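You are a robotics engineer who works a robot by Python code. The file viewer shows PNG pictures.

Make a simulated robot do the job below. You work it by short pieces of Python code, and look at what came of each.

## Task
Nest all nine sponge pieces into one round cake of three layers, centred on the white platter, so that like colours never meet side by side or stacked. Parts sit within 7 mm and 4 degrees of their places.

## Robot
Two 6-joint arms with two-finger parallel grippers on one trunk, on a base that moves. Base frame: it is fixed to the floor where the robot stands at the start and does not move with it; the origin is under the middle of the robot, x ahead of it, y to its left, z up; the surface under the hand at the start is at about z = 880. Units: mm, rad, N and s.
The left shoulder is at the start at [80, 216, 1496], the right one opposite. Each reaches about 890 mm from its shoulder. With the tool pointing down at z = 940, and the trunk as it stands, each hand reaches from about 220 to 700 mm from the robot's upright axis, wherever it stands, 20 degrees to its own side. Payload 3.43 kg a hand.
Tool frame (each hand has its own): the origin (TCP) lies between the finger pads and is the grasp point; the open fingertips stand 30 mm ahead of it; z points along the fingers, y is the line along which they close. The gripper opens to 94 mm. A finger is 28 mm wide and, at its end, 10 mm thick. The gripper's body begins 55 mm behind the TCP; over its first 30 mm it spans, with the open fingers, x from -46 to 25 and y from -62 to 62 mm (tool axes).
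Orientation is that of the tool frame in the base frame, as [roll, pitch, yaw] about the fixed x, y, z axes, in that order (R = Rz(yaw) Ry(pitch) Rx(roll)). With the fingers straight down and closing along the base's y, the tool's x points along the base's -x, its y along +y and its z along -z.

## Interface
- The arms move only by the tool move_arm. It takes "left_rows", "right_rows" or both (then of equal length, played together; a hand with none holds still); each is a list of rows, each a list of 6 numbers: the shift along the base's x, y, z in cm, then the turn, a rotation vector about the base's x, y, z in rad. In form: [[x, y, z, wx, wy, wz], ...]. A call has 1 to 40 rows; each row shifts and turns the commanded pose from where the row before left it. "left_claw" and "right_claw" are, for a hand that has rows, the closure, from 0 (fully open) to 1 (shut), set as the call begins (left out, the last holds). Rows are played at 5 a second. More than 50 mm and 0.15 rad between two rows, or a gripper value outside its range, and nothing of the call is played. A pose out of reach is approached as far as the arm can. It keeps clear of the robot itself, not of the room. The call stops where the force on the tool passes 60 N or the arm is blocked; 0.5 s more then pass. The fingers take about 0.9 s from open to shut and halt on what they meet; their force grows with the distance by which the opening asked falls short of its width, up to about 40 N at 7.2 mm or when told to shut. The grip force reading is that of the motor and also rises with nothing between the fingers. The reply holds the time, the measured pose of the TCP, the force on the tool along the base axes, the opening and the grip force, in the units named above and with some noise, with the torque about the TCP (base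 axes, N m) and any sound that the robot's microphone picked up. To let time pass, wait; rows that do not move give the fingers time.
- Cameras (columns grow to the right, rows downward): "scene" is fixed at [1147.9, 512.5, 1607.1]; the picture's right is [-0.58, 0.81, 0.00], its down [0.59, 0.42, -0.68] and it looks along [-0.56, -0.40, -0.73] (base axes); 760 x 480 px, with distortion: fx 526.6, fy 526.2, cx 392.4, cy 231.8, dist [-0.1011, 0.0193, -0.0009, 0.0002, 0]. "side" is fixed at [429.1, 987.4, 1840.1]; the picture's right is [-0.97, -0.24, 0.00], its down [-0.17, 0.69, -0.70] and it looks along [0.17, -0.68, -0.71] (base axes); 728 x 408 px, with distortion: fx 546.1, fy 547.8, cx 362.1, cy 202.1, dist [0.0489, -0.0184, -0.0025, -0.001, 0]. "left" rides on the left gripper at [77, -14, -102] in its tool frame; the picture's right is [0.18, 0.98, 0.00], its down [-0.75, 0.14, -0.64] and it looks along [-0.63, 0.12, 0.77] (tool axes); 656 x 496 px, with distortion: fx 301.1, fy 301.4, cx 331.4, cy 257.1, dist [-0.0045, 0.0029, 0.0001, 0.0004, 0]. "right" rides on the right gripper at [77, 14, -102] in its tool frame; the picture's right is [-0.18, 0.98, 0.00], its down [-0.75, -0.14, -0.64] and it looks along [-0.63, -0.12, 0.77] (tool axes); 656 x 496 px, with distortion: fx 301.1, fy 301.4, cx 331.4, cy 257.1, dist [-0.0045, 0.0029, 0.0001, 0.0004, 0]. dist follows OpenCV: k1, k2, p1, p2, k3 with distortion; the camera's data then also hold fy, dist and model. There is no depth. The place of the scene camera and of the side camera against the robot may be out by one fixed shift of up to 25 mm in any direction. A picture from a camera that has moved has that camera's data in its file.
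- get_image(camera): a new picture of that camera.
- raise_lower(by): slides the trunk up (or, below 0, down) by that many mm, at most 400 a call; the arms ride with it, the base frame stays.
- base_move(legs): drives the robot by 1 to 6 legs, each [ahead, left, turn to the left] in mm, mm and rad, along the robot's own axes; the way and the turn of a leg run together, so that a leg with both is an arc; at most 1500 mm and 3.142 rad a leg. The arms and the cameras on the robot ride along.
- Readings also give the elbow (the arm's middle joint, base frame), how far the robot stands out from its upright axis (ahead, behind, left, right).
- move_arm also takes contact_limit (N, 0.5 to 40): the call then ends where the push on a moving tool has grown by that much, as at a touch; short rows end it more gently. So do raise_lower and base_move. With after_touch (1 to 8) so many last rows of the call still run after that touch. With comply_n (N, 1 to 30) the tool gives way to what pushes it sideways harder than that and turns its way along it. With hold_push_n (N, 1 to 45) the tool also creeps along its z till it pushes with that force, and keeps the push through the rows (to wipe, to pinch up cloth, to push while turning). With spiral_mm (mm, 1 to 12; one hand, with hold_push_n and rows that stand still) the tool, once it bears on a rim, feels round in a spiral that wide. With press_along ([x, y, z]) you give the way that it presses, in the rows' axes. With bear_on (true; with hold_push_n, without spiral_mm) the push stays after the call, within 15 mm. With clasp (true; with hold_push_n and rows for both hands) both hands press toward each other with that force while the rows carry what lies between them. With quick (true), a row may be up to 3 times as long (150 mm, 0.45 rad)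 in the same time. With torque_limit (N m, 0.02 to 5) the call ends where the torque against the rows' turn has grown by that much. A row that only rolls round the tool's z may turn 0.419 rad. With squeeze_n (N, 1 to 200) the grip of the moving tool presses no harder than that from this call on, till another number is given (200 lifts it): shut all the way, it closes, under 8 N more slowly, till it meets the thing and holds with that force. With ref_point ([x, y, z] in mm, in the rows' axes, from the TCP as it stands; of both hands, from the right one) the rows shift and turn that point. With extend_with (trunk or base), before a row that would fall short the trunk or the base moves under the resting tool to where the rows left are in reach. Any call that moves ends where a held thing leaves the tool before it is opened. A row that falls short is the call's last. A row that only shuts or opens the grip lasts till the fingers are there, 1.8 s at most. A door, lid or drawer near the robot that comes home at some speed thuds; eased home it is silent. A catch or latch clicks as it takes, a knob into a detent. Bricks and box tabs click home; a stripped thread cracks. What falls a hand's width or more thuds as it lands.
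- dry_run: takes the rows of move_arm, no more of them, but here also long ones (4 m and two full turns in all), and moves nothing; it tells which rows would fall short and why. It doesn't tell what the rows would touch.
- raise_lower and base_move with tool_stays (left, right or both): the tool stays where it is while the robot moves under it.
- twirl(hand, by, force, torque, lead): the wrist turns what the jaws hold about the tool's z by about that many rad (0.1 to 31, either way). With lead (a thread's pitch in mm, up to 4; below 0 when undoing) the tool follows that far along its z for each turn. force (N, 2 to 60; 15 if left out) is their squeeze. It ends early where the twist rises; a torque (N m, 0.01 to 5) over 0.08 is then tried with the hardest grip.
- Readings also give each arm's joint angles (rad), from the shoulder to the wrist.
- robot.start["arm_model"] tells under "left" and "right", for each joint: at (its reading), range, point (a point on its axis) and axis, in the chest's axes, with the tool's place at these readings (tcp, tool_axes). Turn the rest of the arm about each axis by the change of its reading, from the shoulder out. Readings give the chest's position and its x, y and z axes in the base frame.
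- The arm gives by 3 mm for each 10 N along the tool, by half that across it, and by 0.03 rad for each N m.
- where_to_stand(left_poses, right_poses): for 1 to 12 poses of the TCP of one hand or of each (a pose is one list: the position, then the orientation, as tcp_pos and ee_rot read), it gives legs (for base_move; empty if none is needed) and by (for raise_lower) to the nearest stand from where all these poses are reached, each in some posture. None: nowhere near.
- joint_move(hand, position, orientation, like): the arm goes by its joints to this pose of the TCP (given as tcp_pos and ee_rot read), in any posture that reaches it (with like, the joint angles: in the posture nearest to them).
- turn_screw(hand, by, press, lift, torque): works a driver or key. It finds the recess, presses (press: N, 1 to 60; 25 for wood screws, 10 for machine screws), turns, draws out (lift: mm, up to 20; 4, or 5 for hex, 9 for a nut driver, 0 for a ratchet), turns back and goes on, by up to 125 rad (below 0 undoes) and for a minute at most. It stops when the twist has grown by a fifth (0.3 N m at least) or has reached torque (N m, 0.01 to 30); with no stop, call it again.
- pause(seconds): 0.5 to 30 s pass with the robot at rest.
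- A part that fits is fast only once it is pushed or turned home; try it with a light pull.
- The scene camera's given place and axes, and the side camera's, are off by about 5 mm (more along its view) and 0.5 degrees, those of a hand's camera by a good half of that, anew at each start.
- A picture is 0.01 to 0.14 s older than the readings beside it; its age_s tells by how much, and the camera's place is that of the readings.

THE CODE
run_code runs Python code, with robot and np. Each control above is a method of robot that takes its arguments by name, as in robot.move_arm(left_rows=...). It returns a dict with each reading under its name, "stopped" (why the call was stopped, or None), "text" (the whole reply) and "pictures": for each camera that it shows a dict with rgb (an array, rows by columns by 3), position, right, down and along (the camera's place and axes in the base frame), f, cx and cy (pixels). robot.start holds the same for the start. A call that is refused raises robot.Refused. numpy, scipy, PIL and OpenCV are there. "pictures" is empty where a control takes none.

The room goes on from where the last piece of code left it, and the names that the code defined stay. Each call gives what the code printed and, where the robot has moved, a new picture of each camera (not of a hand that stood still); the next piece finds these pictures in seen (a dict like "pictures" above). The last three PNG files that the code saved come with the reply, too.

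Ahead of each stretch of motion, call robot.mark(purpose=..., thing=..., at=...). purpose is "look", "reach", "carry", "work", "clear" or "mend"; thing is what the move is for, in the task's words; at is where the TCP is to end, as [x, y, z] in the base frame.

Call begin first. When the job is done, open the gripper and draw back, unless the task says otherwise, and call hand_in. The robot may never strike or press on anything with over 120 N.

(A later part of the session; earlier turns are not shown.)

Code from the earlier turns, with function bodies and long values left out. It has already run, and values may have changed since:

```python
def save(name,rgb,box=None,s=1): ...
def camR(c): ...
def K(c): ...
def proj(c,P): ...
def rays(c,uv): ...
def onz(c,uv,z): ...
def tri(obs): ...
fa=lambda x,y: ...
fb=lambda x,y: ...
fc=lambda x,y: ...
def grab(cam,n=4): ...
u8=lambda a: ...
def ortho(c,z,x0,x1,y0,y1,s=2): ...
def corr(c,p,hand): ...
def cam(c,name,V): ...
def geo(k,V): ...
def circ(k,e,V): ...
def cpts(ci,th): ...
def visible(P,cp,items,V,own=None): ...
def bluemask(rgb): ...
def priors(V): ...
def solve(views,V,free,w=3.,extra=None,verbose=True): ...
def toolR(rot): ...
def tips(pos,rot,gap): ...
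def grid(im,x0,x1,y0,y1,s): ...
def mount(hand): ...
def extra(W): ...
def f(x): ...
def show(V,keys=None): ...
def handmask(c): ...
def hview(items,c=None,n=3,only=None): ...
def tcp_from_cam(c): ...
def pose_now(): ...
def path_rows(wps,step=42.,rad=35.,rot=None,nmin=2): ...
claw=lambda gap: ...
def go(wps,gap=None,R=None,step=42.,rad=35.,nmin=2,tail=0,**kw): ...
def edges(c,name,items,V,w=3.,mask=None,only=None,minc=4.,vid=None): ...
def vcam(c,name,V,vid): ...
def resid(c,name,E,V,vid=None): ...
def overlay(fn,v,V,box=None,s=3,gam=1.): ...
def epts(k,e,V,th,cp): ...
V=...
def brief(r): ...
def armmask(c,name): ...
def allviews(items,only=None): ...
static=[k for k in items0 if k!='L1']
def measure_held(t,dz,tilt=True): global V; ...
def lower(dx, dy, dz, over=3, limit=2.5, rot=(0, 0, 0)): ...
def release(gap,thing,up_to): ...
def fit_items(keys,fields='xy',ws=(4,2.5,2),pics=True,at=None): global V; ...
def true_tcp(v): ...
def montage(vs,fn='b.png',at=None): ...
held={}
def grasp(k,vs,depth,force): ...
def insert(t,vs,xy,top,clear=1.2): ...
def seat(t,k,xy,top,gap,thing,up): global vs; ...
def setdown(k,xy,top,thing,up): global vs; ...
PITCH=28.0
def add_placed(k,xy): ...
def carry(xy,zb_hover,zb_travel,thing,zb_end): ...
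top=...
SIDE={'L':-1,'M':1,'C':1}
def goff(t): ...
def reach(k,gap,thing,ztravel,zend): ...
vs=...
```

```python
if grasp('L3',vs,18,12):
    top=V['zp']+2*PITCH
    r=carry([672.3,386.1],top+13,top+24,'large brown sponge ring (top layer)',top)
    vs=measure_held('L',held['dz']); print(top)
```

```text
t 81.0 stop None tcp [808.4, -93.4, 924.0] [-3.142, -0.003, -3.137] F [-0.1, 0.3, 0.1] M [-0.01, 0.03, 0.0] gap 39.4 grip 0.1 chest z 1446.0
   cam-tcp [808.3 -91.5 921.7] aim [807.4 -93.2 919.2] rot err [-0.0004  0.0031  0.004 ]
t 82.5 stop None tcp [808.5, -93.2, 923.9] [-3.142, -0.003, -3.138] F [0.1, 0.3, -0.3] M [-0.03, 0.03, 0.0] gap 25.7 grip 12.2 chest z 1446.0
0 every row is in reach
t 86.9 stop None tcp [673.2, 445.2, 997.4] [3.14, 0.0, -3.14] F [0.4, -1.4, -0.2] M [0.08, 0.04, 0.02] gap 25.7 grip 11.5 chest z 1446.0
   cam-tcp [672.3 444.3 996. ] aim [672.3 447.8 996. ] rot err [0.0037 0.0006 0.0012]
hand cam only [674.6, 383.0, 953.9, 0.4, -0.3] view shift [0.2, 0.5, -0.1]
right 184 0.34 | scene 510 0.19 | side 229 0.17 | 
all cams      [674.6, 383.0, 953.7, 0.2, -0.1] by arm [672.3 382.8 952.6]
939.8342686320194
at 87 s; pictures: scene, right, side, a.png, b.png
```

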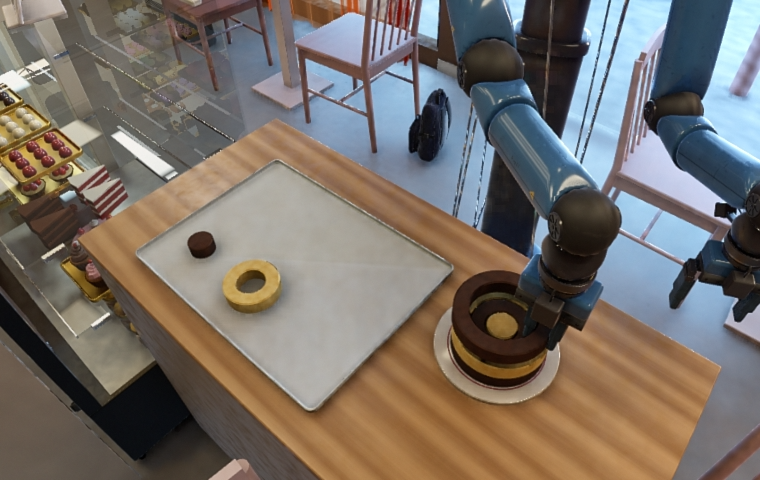

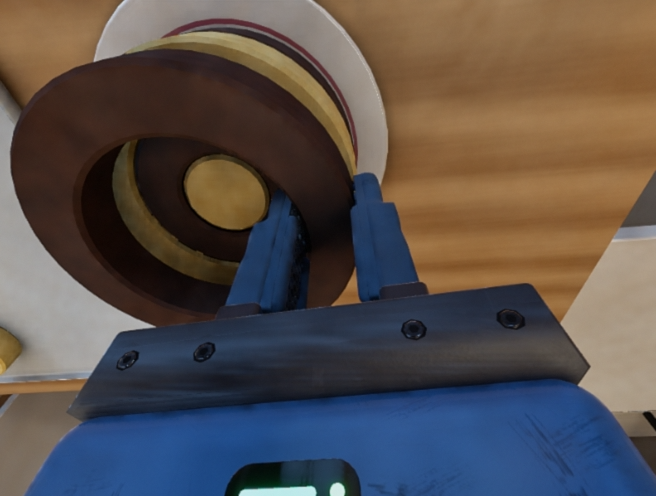

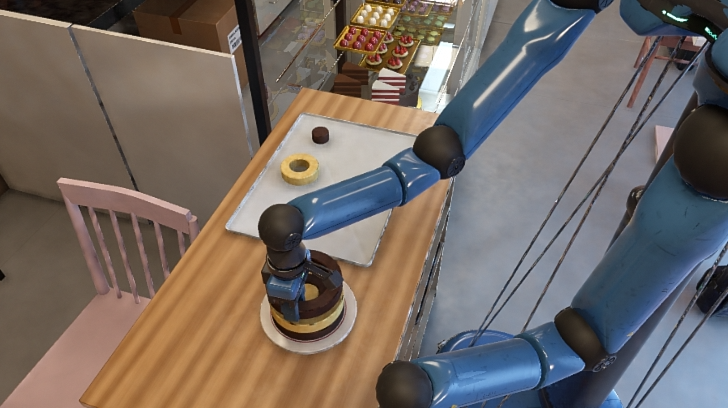

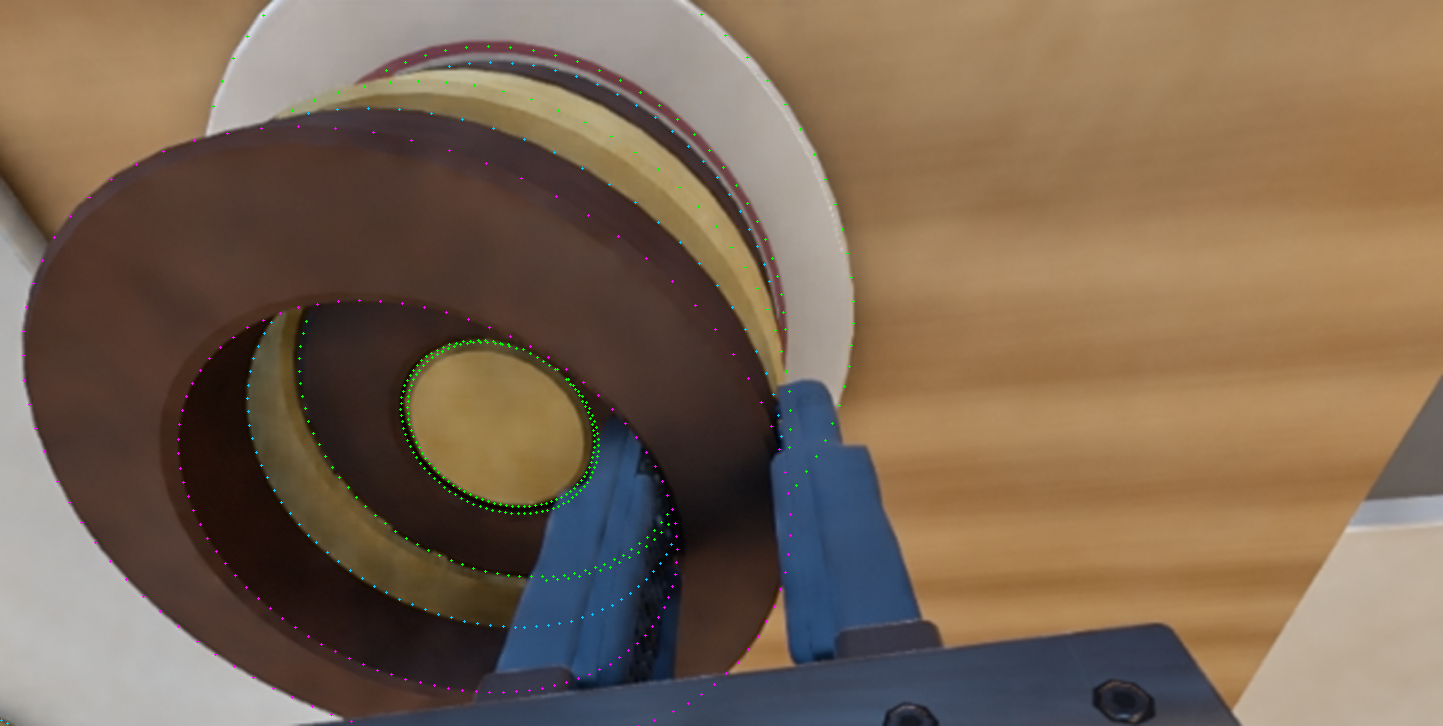

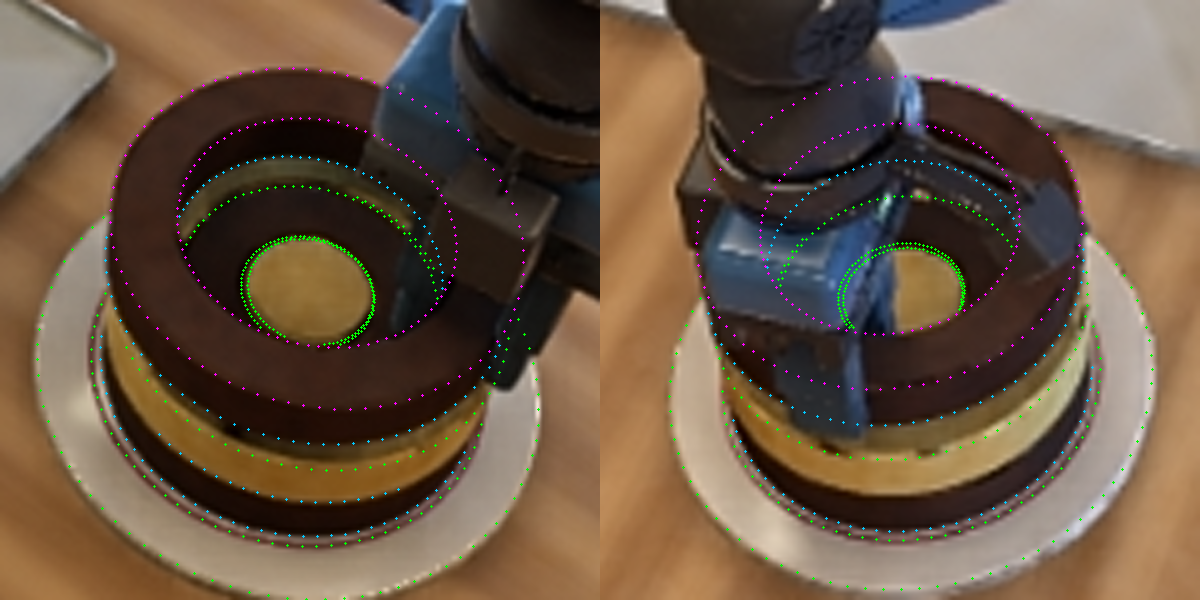

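```python
def reach(k,gap,thing,ztravel,zend,hold=120):
    p,_=pose_now(); g=np.array([V[k+'x'],V[k+'y']-goff(k[0]),956.])
    d=g[:2]-p[:2]; L=np.linalg.norm(d)
    for bow in (0,20,40):
        wps=[[p[0],p[1],ztravel],[*(p[:2]+d/L*hold+[bow,0]),ztravel],[g[0],g[1],975],g]
        txt=robot.dry_run(right_rows=path_rows([p]+wps,42,20))['text']; print(bow,txt)
        if txt.startswith('every row'):
            robot.mark(purpose='reach',thing=thing,at=[g[0],g[1],zend])
            return go(wps,gap=gap,rad=20)
    raise RuntimeError('out of reach')
if setdown('L3p',[672.3,386.0],top,'large brown sponge ring (top layer)',1030):
    r=reach('M3',40,'yellow middle sponge ring (top layer)',1030,928,hold=170)
    vs=fit_items(['L3p'],'xyz',pics=False)
    vs=fit_items(['L2p','L3p','M3']); print(true_tcp(vs[0])[0])
```

```text
t 89.3 stop stopped in row 9 (right hand): the force on the tool changed by as much as was asked; the commanded pose now lies on the row's line, as far along as the tool got tcp [670.5, 448.8, 982.0] [3.14, 0.0, -3.14] F [0.1, -0.7, -0.9] M [0.1, 0.01, 0.02] gap 25.7 grip 10.9 chest z 1446.0
   cam-tcp [669.9 449.4 982. ]
hand cam only [671.7, 387.6, 939.7, 0.1, 0.1] view shift [-0.1, 0.2, -0.3]
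right 178 0.37 | scene 488 0.18 | side 222 0.17 | 
all cams      [671.8, 387.6, 939.5, 0.0, 0.2] by arm [670.  387.8 938.7]
tcp [669.8 449.6 981.6]
t 90.0 stop None tcp [670.7, 449.0, 981.6] [3.14, 0.0, -3.14] F [0.0, -0.3, -1.1] M [-0.01, -0.01, 0.0] gap 39.6 grip 0.1 chest z 1446.0
right 183 0.36 | scene 477 0.17 | side 224 0.17 | 
{'L3p': [671.7, 387.6, 939.5]} view shift [-0.0, 0.2, -0.4]
0 every row is in reach
t 93.6 stop None tcp [818.9, -44.9, 956.9] [3.14, -0.001, -3.14] F [-0.3, 0.4, 0.1] M [0.04, -0.03, -0.02] gap 39.6 grip 0.1 chest z 1446.0
   cam-tcp [818.5 -44.2 956. ] aim [818.9 -43.4 956. ] rot err [0.0039 0.     0.0029]
right 99 0.2 | scene 522 0.17 | side 455 0.21 | 
{'L3p': [671.8, 387.7, 939.4]} view shift [0.7, -0.3, -0.1]
right 95 0.18 | scene 523 0.17 | side 470 0.21 | 
{'L2p': [670.3, 387.8], 'L3p': [671.9, 387.7], 'M3': [819.0, -8.4]} view shift [0.7, -0.2, -0.0]
[819.30624405 -44.49442286 956.05282008]
at 94 s; pictures: scene, right, side, c.png, b.png, a.png
```

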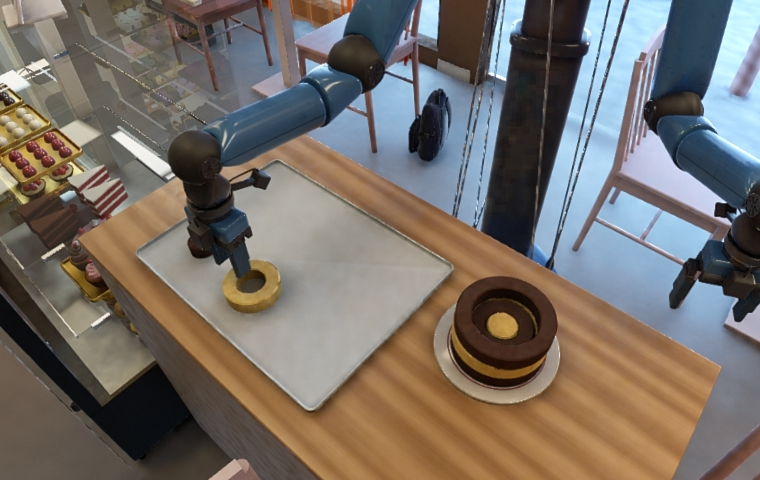

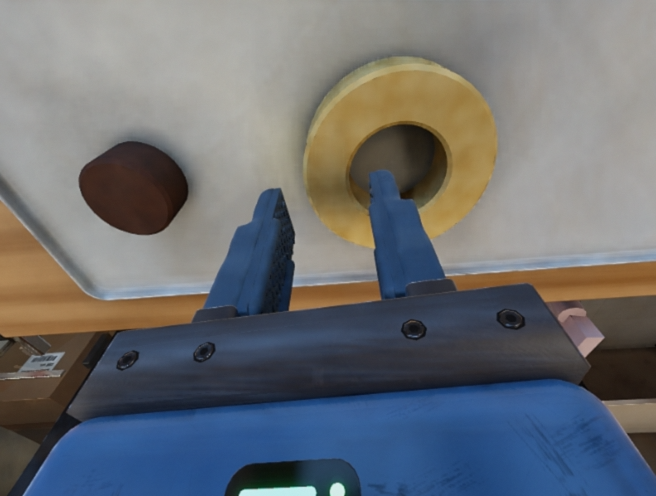

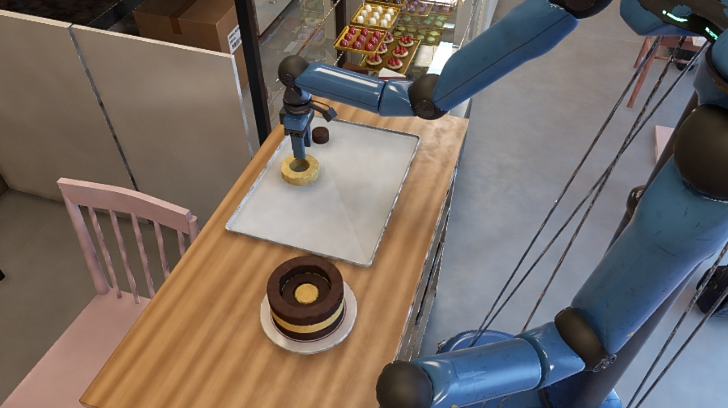

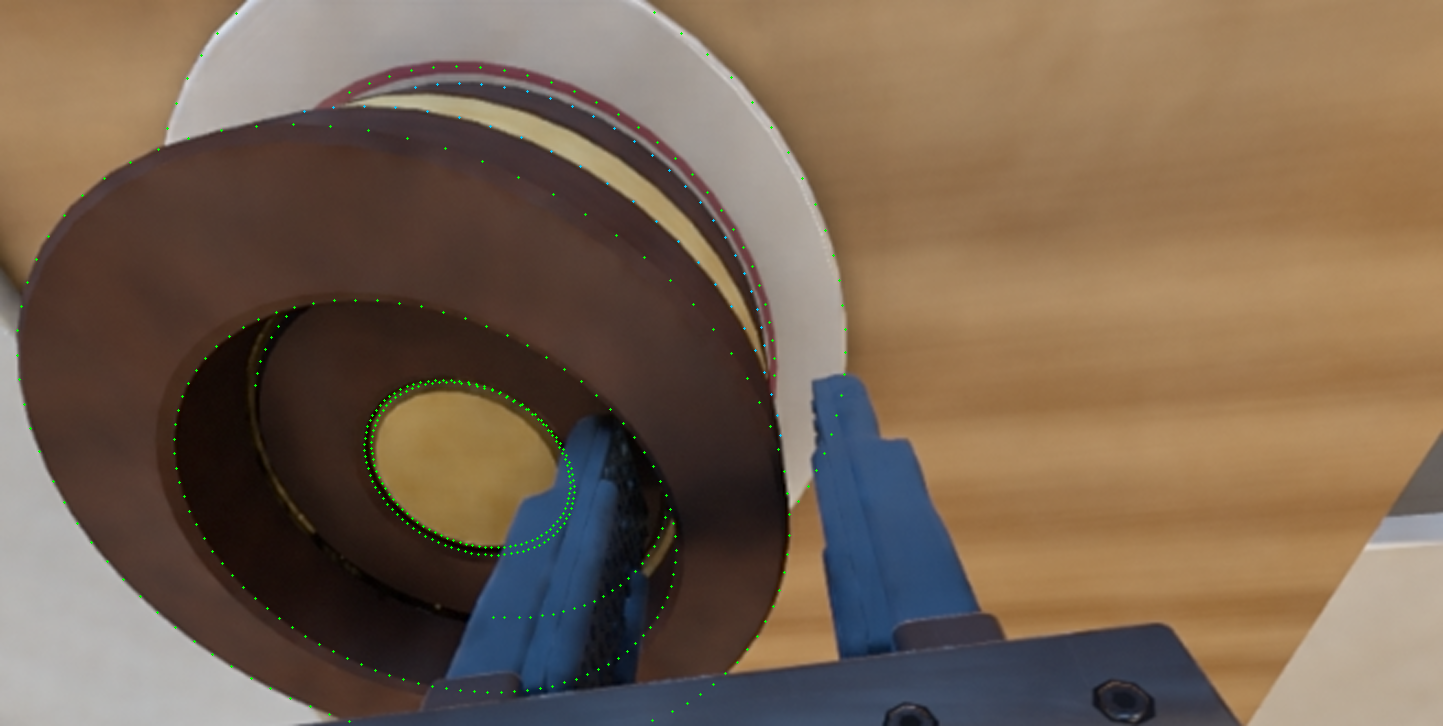

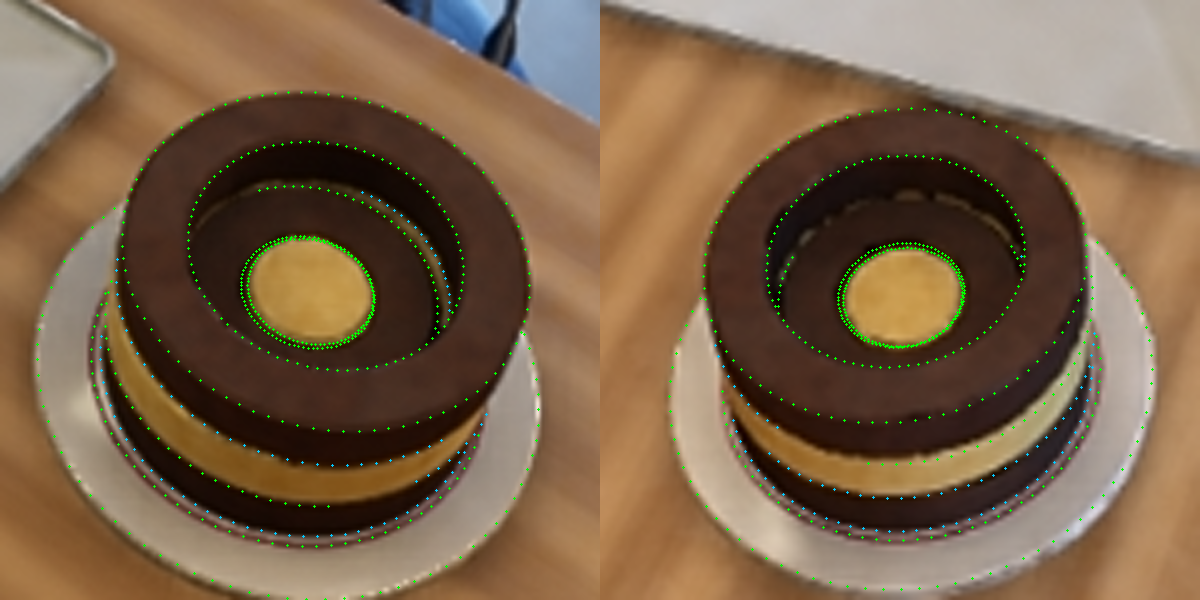

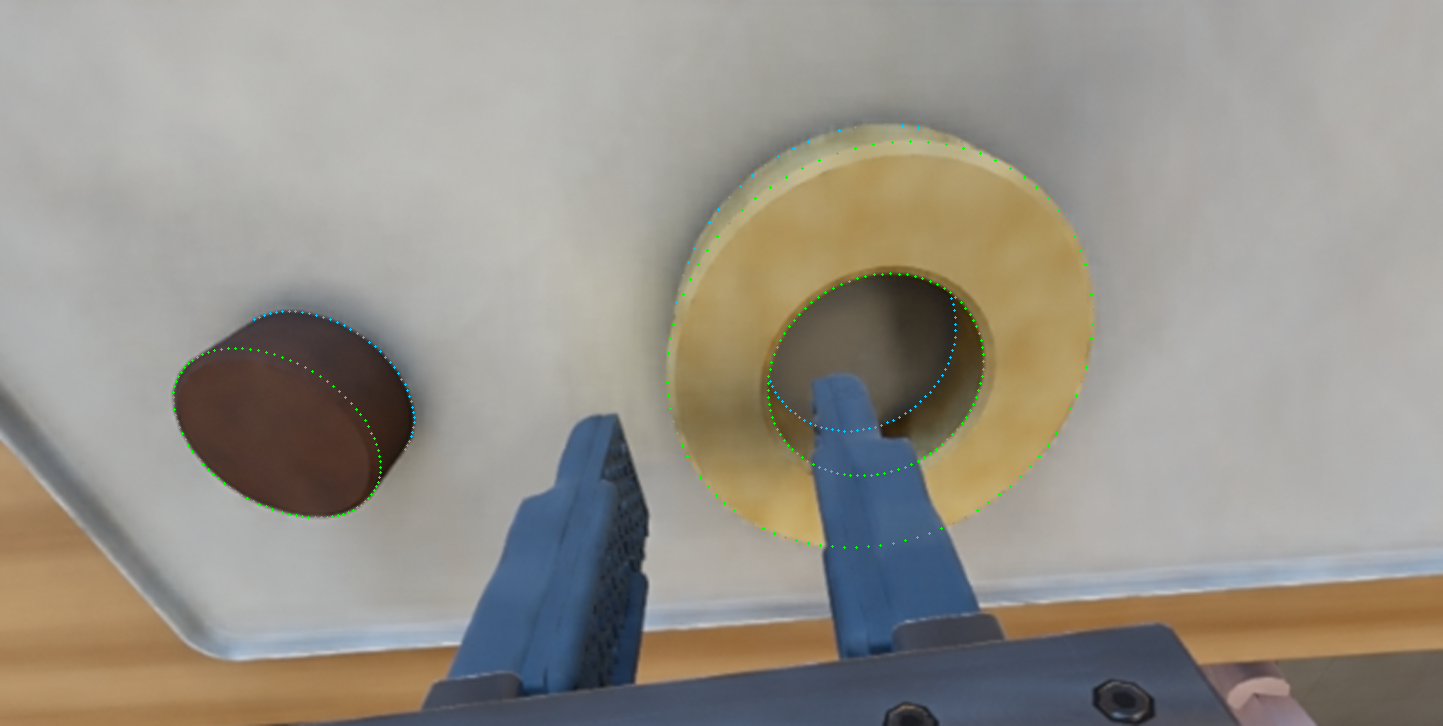

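```python
V.update(L2px=672.6,L2py=386.4)
if grasp('M3',vs,11,11):
    top=V['L3pz']+V['h']
    r=carry([V['L3px'],V['L3py']],top+10,top+21,'yellow middle sponge ring (top layer)',V['L3pz']+13)
    vs=measure_held('M',held['dz']); print(V['L3px'],V['L3py'],top)
```

```text
t 94.8 stop None tcp [819.5, -43.7, 927.9] [3.14, 0.0, -3.14] F [0.5, 0.5, 0.3] M [0.0, 0.04, -0.01] gap 39.6 grip 0.1 chest z 1446.0
   cam-tcp [818.8 -42.8 925.7] aim [818.3 -43.  926.7] rot err [0.0016 0.0011 0.0017]
t 96.1 stop None tcp [819.9, -43.9, 927.9] [3.14, -0.001, -3.14] F [-0.4, -0.2, 0.1] M [-0.02, -0.01, 0.02] gap 27.2 grip 8.3 chest z 1446.0
0 every row is in reach
t 99.8 stop None tcp [673.2, 351.5, 1025.3] [-3.142, -0.001, -3.14] F [0.1, 0.8, -0.4] M [0.01, -0.01, 0.02] gap 27.1 grip 8.9 chest z 1446.0
   cam-tcp [ 672.2  351.3 1025.3] aim [ 671.9  352.8 1025.1] rot err [0.0001 0.0022 0.0017]
hand cam only [673.2, 386.6, 979.0, 0.1, 0.7] view shift [-0.0, 0.5, -0.1]
right 86 0.42 | scene 378 0.17 | side 293 0.17 | 
all cams      [673.4, 387.5, 977.4, -0.7, -0.5] by arm [672.  386.3 978.1]
671.8571029952753 387.7258751487626 967.8313537448615
at 100 s; pictures: scene, right, side, a.png, b.png
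```

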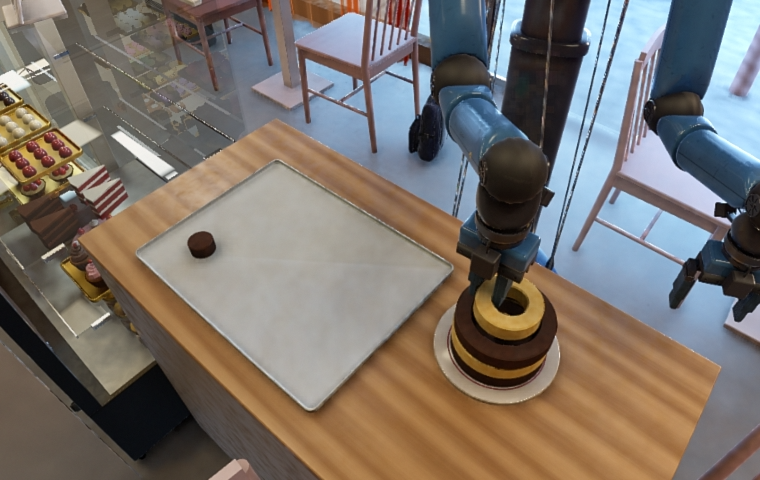

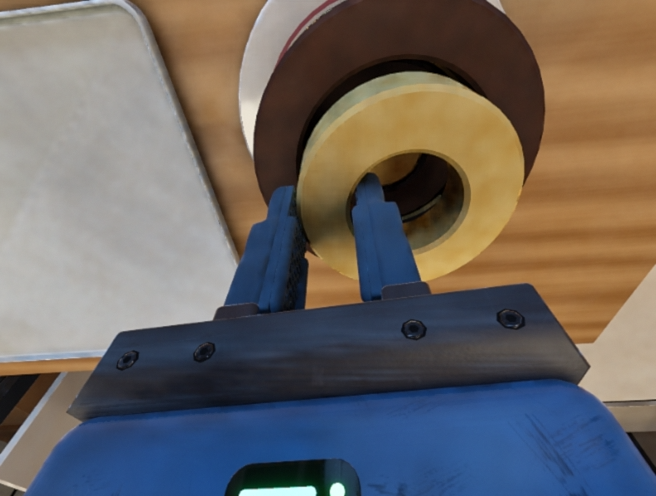

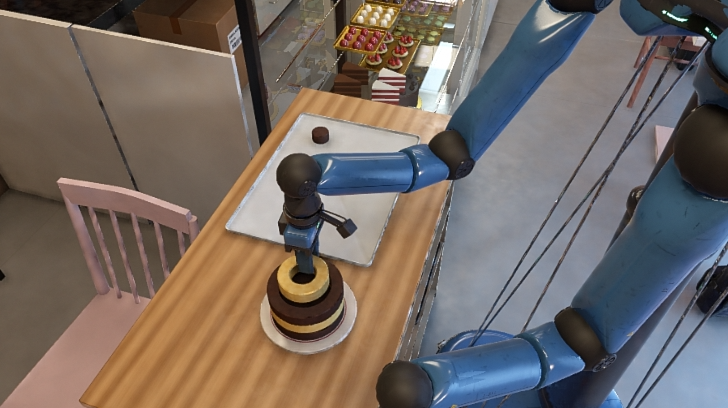

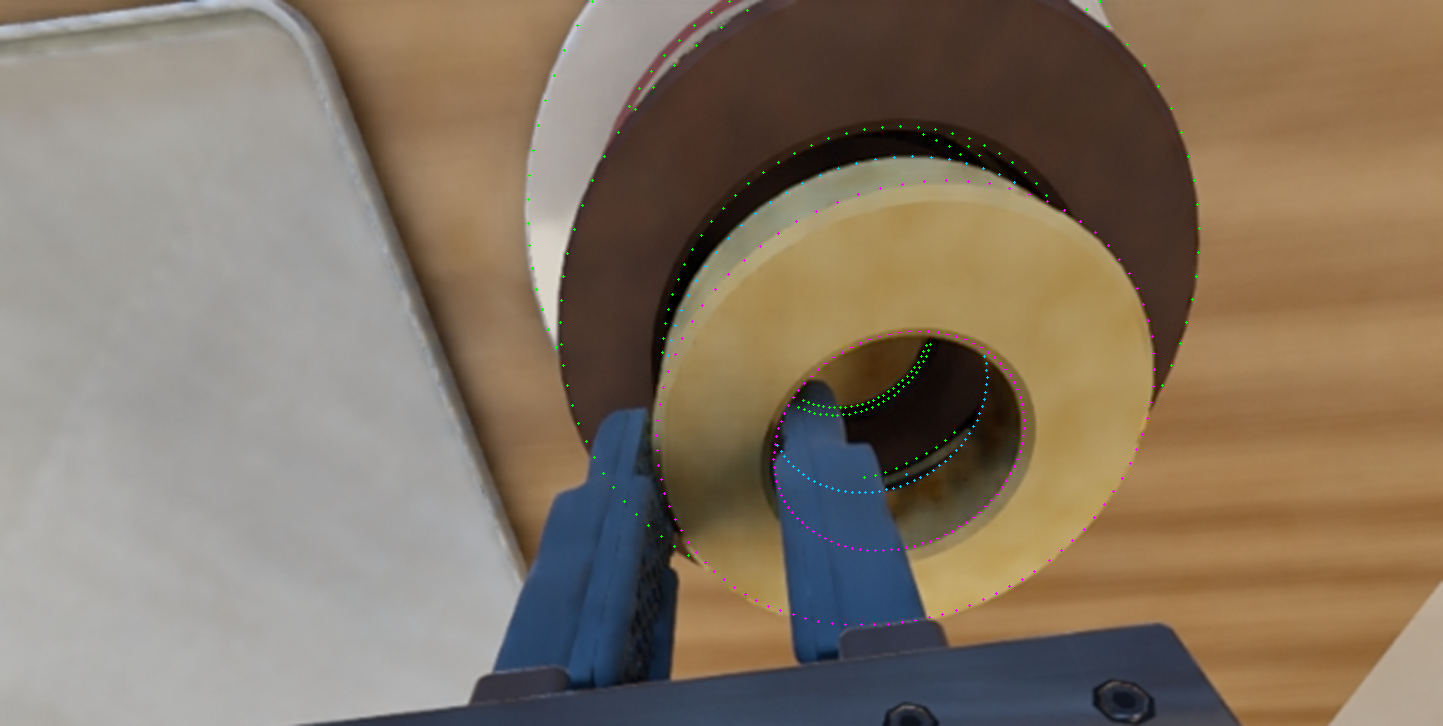

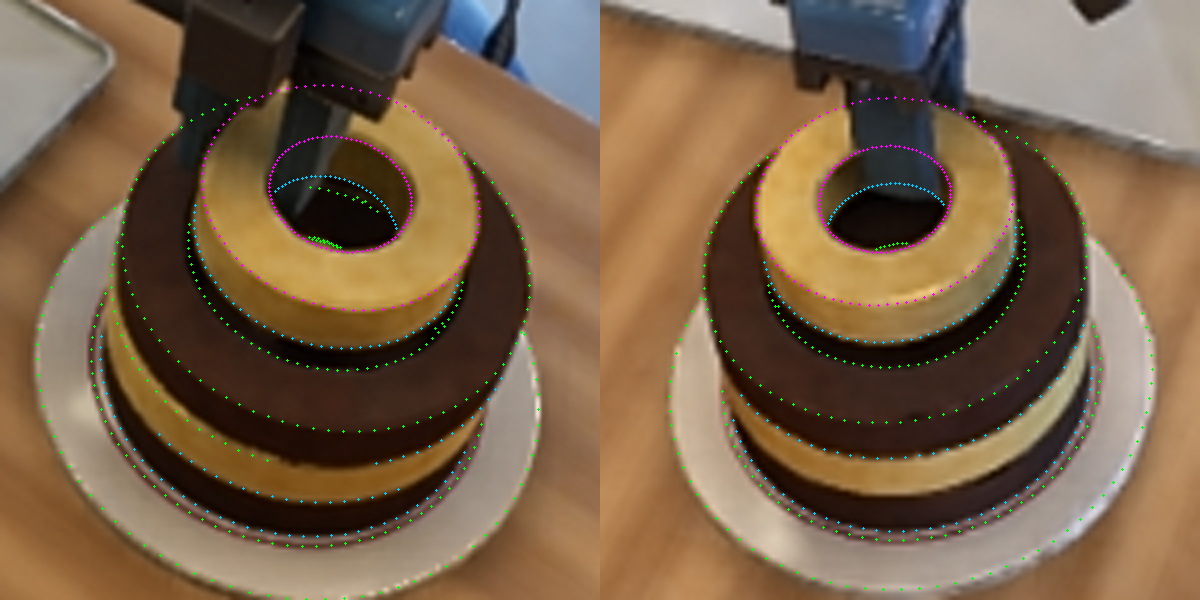

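```python
PITCH=27.85
if seat('M','M3p',[671.9,387.2],top,40,'yellow middle sponge ring (top layer)',1026):
    r=reach('C3',60,'brown sponge disc (top layer)',1026,929,hold=110)
    vs=fit_items(['L3p','M3p','C3']); print(true_tcp(vs[0])[0])
```

```text
insert -1.5 -0.3 23.2
t 101.5 stop None tcp [670.7, 351.5, 1004.2] [-3.142, -0.001, -3.14] F [-0.1, -0.4, -0.3] M [-0.05, -0.02, 0.0] gap 27.1 grip 8.8 chest z 1446.0
   cam-tcp [ 670.7  351.8 1002.9]
hand cam only [671.4, 386.7, 956.4, -0.2, 0.4] view shift [-0.3, 0.3, -0.3]
right 141 0.17 | scene 357 0.16 | side 310 0.15 | 
all cams      [671.6, 386.8, 956.1, -0.7, 0.1] by arm [670.6 386.7 955.6]
tcp [ 670.4  352.2 1002.5]
t 102.0 stop None tcp [671.0, 351.7, 1004.0] [-3.142, -0.001, -3.14] F [0.3, 0.1, 0.1] M [0.01, 0.01, -0.02] gap 40.2 grip 0.0 chest z 1446.0
right 151 0.18 | scene 378 0.18 | side 303 0.2 | 
{'M3p': [671.9, 387.1, 939.6]} view shift [-0.2, 0.4, -0.5]
0 every row is in reach
t 105.7 stop None tcp [807.9, -158.3, 959.8] [3.14, -0.001, -3.138] F [-0.4, 0.4, 0.1] M [0.02, -0.01, 0.0] gap 60.2 grip 0.1 chest z 1447.7
   cam-tcp [ 807.  -157.2  957.5] aim [ 807.5 -155.4  956. ] rot err [0.0016 0.0026 0.0022]
right 45 0.07 | scene 437 0.14 | side 347 0.19 | 
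{'L3p': [671.9, 387.6], 'M3p': [671.9, 387.0], 'C3': [806.8, -154.9]} view shift [0.2, -0.2, -0.0]
[ 807.13722031 -157.3474264   957.47233132]
at 106 s; pictures: scene, right, side, c.png, b.png, a.png
```

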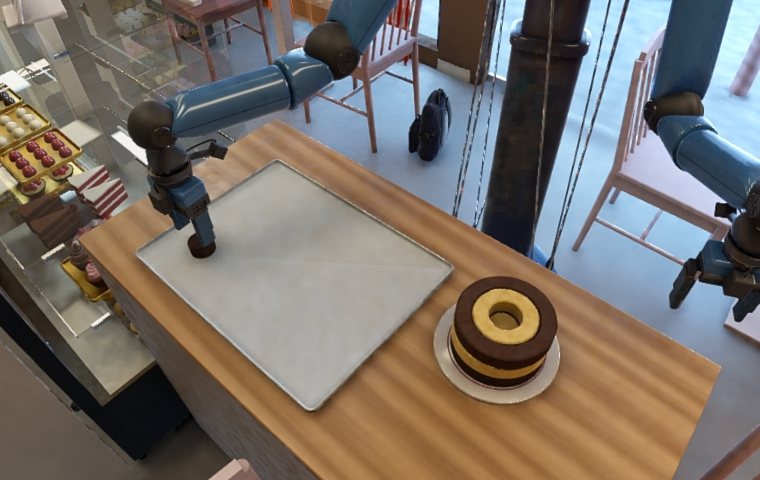

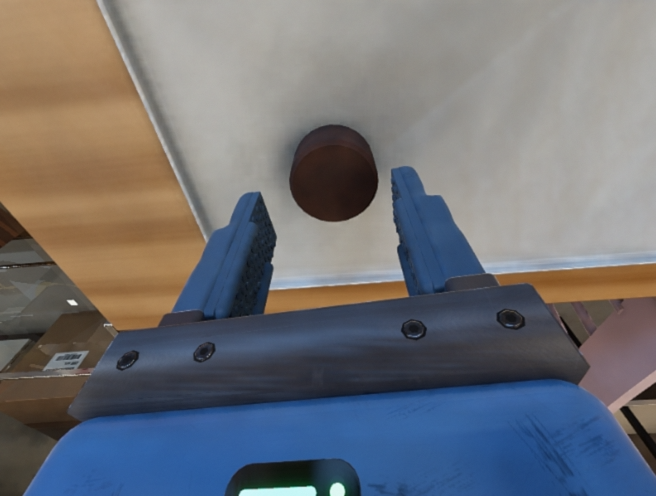

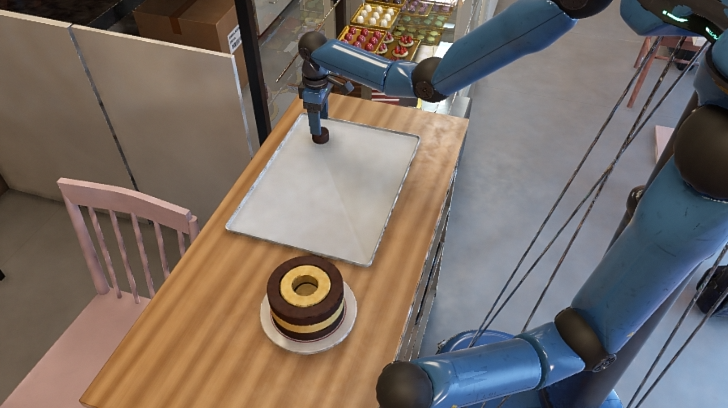

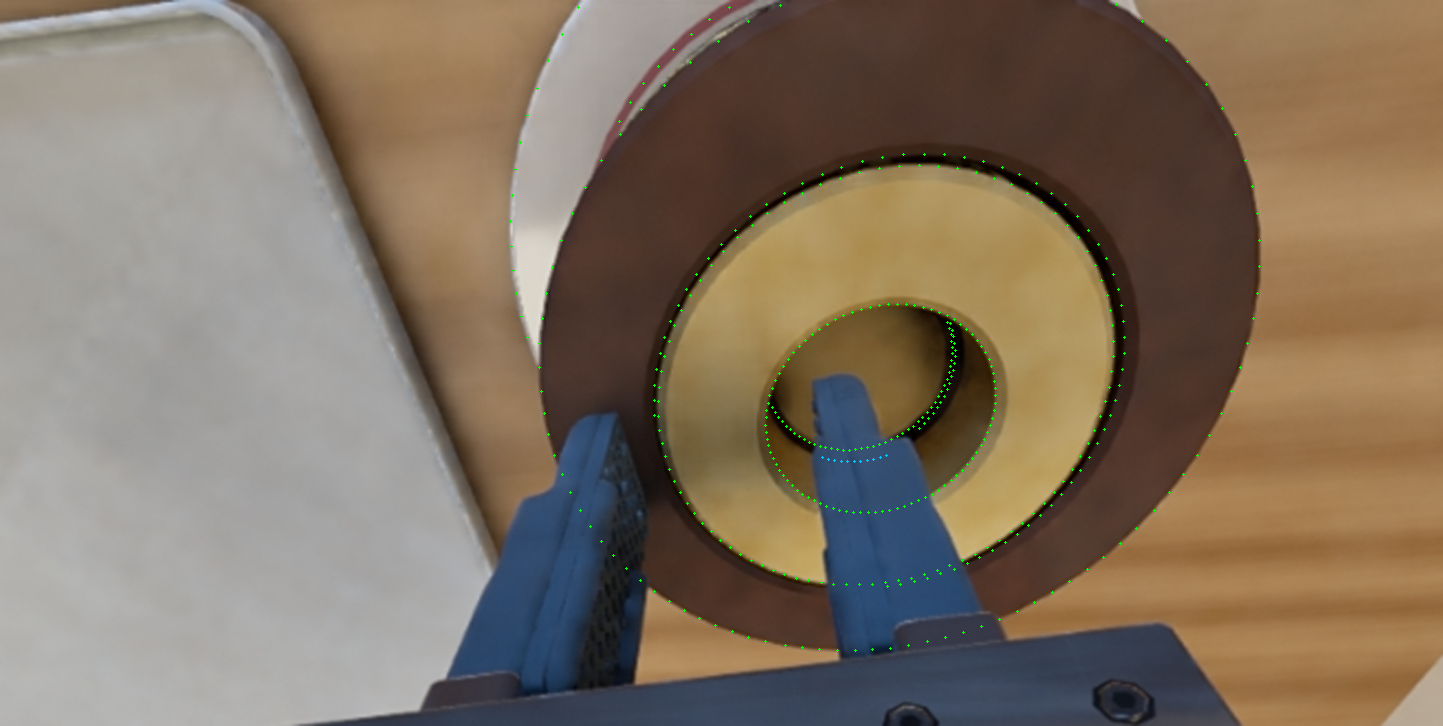

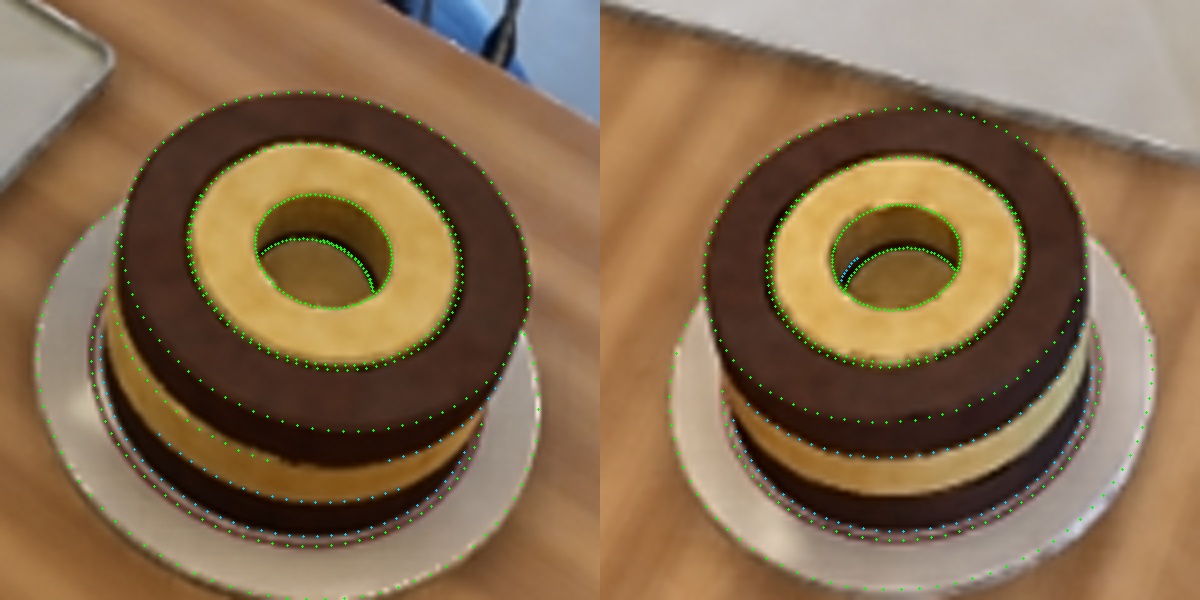

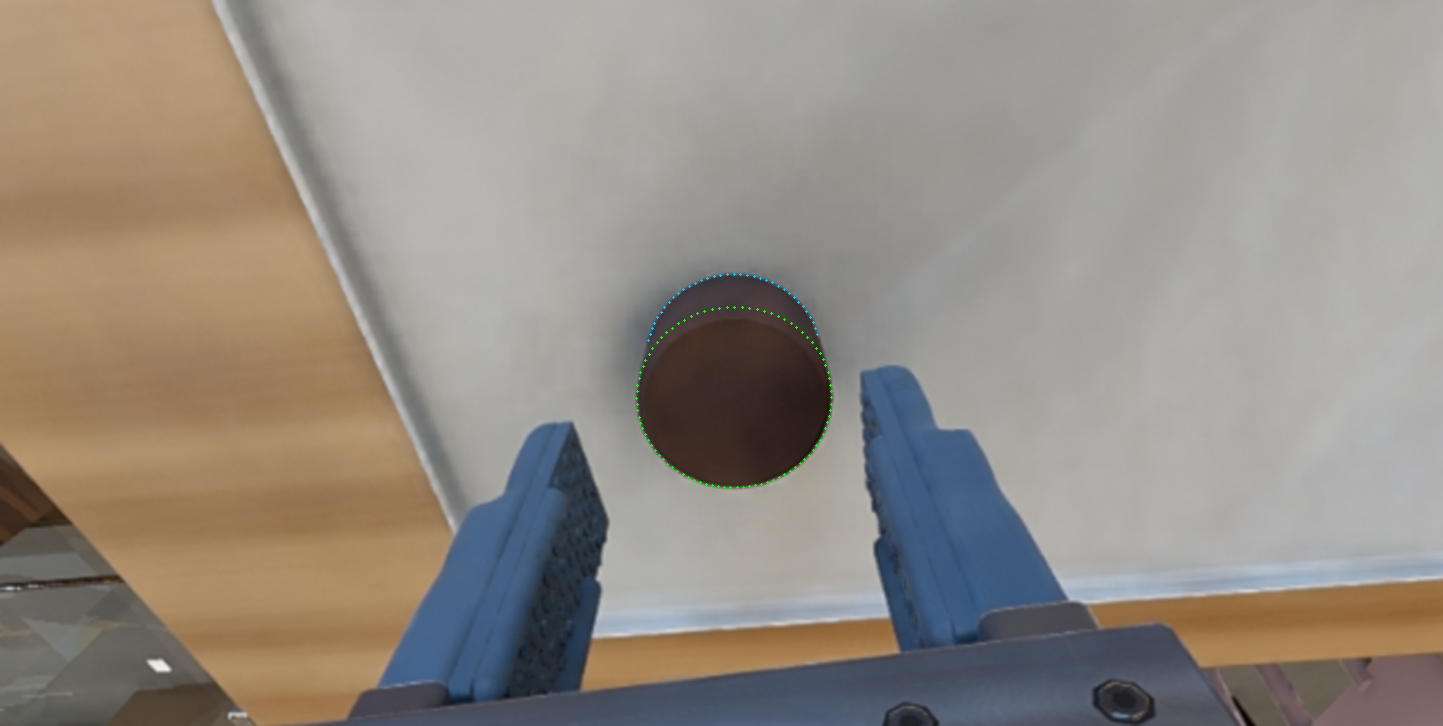

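```python
if grasp('C3',vs,10,10):
    r=carry([V['M3px'],V['M3py']],top+9,top+21,'brown sponge disc (top layer)',V['L3pz']+13)
    vs=measure_held('C',held['dz']); print(V['M3px'],V['M3py'],top)
```

```text
t 106.9 stop None tcp [807.6, -153.1, 927.6] [-3.142, -0.003, -3.14] F [-0.4, 0.2, 0.6] M [0.0, 0.0, -0.01] gap 60.2 grip 0.0 chest z 1447.7
   cam-tcp [ 805.9 -152.2  926. ] aim [ 806.6 -154.8  927.7] rot err [0.002  0.0039 0.0031]
t 108.5 stop None tcp [807.4, -153.5, 928.9] [-3.142, -0.001, -3.138] F [0.1, 0.2, 1.2] M [-0.01, 0.0, 0.04] gap 46.8 grip 6.7 chest z 1447.7
0 every row is in reach
t 113.0 stop None tcp [670.5, 386.1, 1022.5] [-3.142, -0.001, -3.14] F [0.5, 0.6, 0.5] M [-0.01, 0.01, 0.02] gap 46.8 grip 6.6 chest z 1446.3
   cam-tcp [ 669.6  386.3 1021.8] aim [ 671.9  387.  1025.7] rot err [0.0005 0.0029 0.0029]
hand cam only [670.4, 386.7, 973.9, 0.0, -0.1] view shift [0.4, 0.5, 0.1]
right 140 0.2 | scene 309 0.15 | side 223 0.21 | 
all cams      [670.3, 386.7, 974.3, 0.1, -0.3] by arm [669.5 386.3 972.9]
671.9215112422962 387.0436932961698 967.8313537448615
at 113 s; pictures: scene, right, side, a.png, b.png
```

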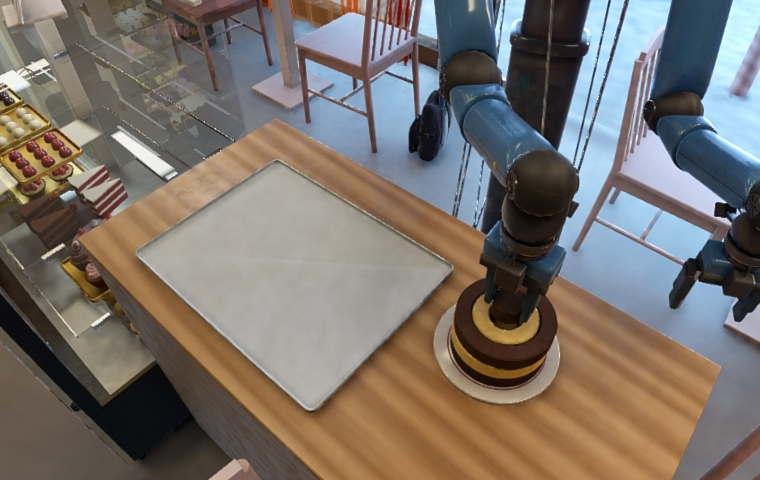

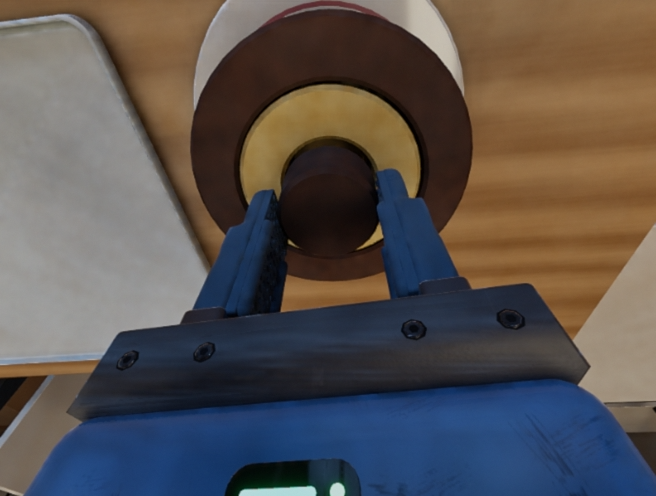

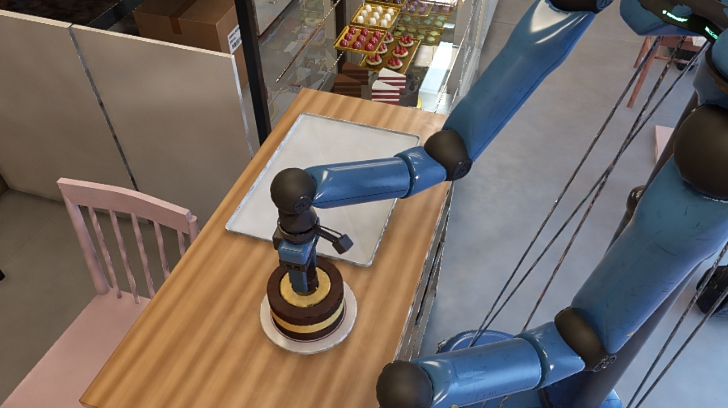

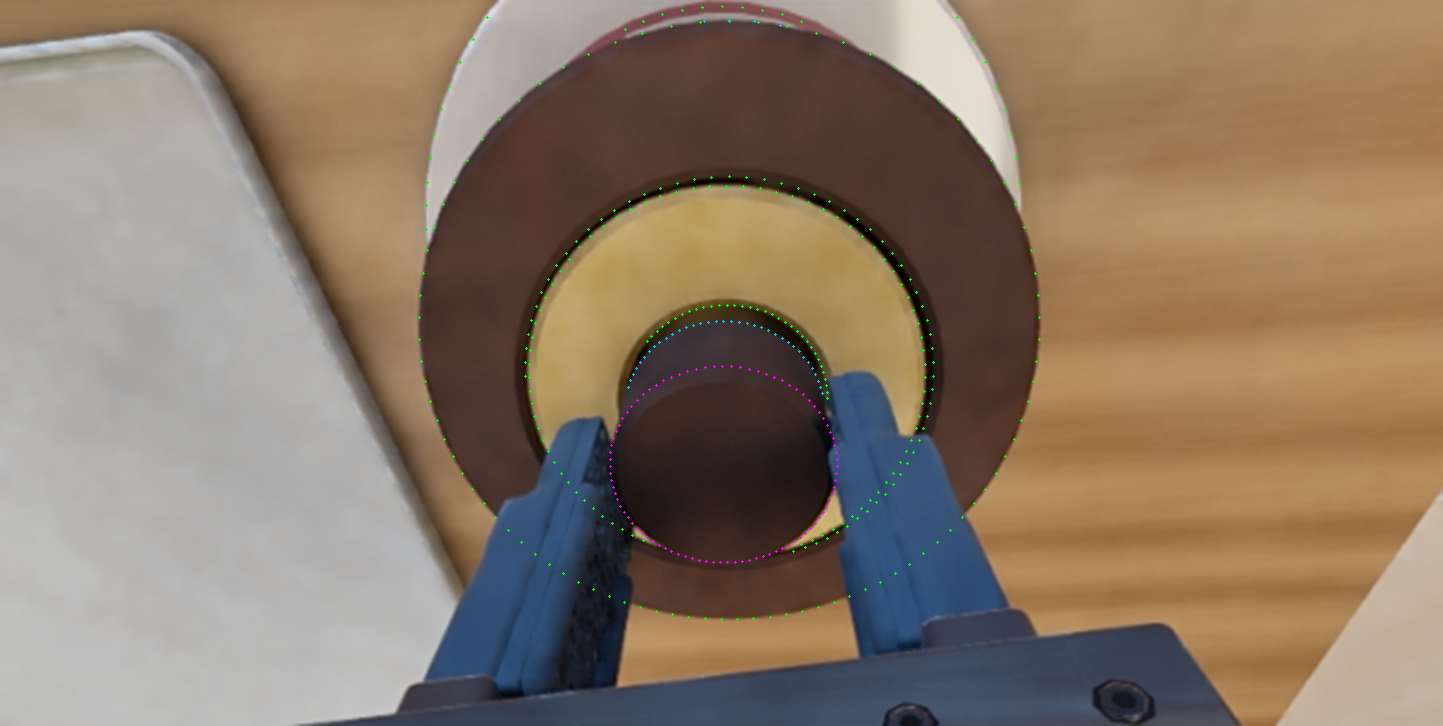

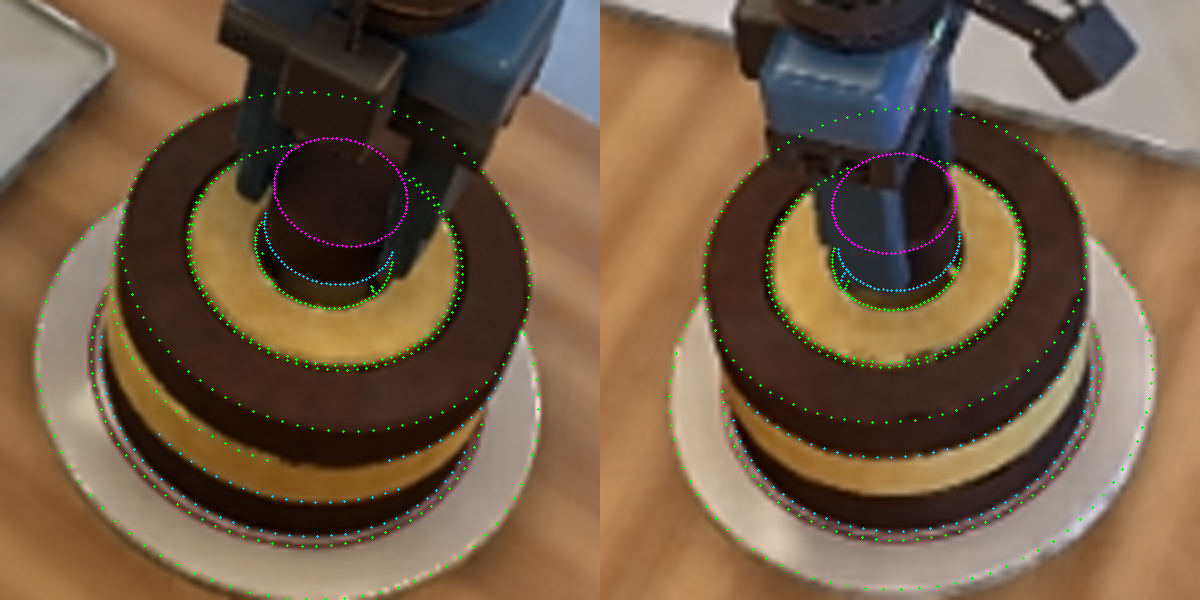

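```python
if seat('C','C3p',[V['M3px'],V['M3py']],top,57,'brown sponge disc (top layer)',1035):
    p,_=pose_now(); wps=[[p[0],p[1],1036],[715,320,1045],[775,165,1045]]
    txt=robot.dry_run(right_rows=path_rows([p]+wps,36,20))['text']; print(txt)
    if txt.startswith('every row'):
        robot.mark(purpose='clear',thing='finished cake',at=wps[-1])
        r=go(wps,gap=94,step=36,rad=20)
        V.update(C3px=V['Chx'],C3py=V['Chy'])
        for k in('L3p','M3p'): V[k+'a']=0.;V[k+'b']=0.
        vs=fit_items(['P'],pics=False)
        vs=fit_items(['L3p','M3p'],'xyzab',ws=(2,2))
        for k in static:
            if k!='P': print(k,'off centre',round(float(np.hypot(V[k+'x']-V['Px'],V[k+'y']-V['Py'])),1))
```

```text
insert 1.7 0.3 20.1
t 114.4 stop None tcp [673.5, 387.4, 1005.3] [-3.142, 0.0, -3.14] F [1.0, -0.2, 0.4] M [0.03, 0.02, -0.03] gap 46.8 grip 6.3 chest z 1446.3
   cam-tcp [ 672.3  387.4 1005.3]
hand cam only [673.1, 387.5, 956.4, 0.0, -0.0] view shift [0.2, 0.4, -0.7]
right 97 0.25 | scene 273 0.15 | side 210 0.22 | 
all cams      [673.0, 387.5, 956.6, -0.4, -0.1] by arm [672.3 387.4 956.4]
tcp [ 672.5  387.8 1004.6]
t 115.0 stop None tcp [673.6, 386.4, 1005.0] [-3.142, 0.0, -3.14] F [-0.4, -0.3, -0.3] M [-0.01, 0.01, 0.03] gap 56.7 grip 0.0 chest z 1446.3
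right 142 0.18 | scene 275 0.16 | side 222 0.24 | 
{'C3p': [672.0, 385.7, 940.8]} view shift [-0.2, -0.5, -0.6]
every row is in reach
t 117.4 stop None tcp [776.7, 161.6, 1046.6] [-3.142, -0.001, -3.14] F [0.7, 0.0, 0.9] M [0.02, 0.02, 0.05] gap 93.7 grip 0.1 chest z 1446.3
   cam-tcp [ 775.   162.5 1045.1] aim [ 775  165 1045] rot err [ 0.0011 -0.0011  0.0035]
right 26 0.22 | scene 407 0.14 | side 338 0.16 | 
{'P': [671.7, 385.7]} view shift [0.3, -0.1, -0.1]
right 26 0.23 | scene 407 0.15 | side 338 0.16 | 
right 26 0.23 | scene 420 0.17 | side 353 0.18 | 
{'L3p': [672.0, 387.8, 939.3, 0.5, -0.1], 'M3p': [671.8, 387.0, 939.4, -0.2, 0.1]} view shift [0.3, -0.1, -0.1]
L1p off centre 0.6
M1p off centre 0.8
C1p off centre 0.7
L2p off centre 1.1
M2p off centre 0.9
C2p off centre 0.6
L3p off centre 2.1
M3p off centre 1.3
C3p off centre 2.2
at 117 s; pictures: scene, right, side, c.png, b.png, a.png
```

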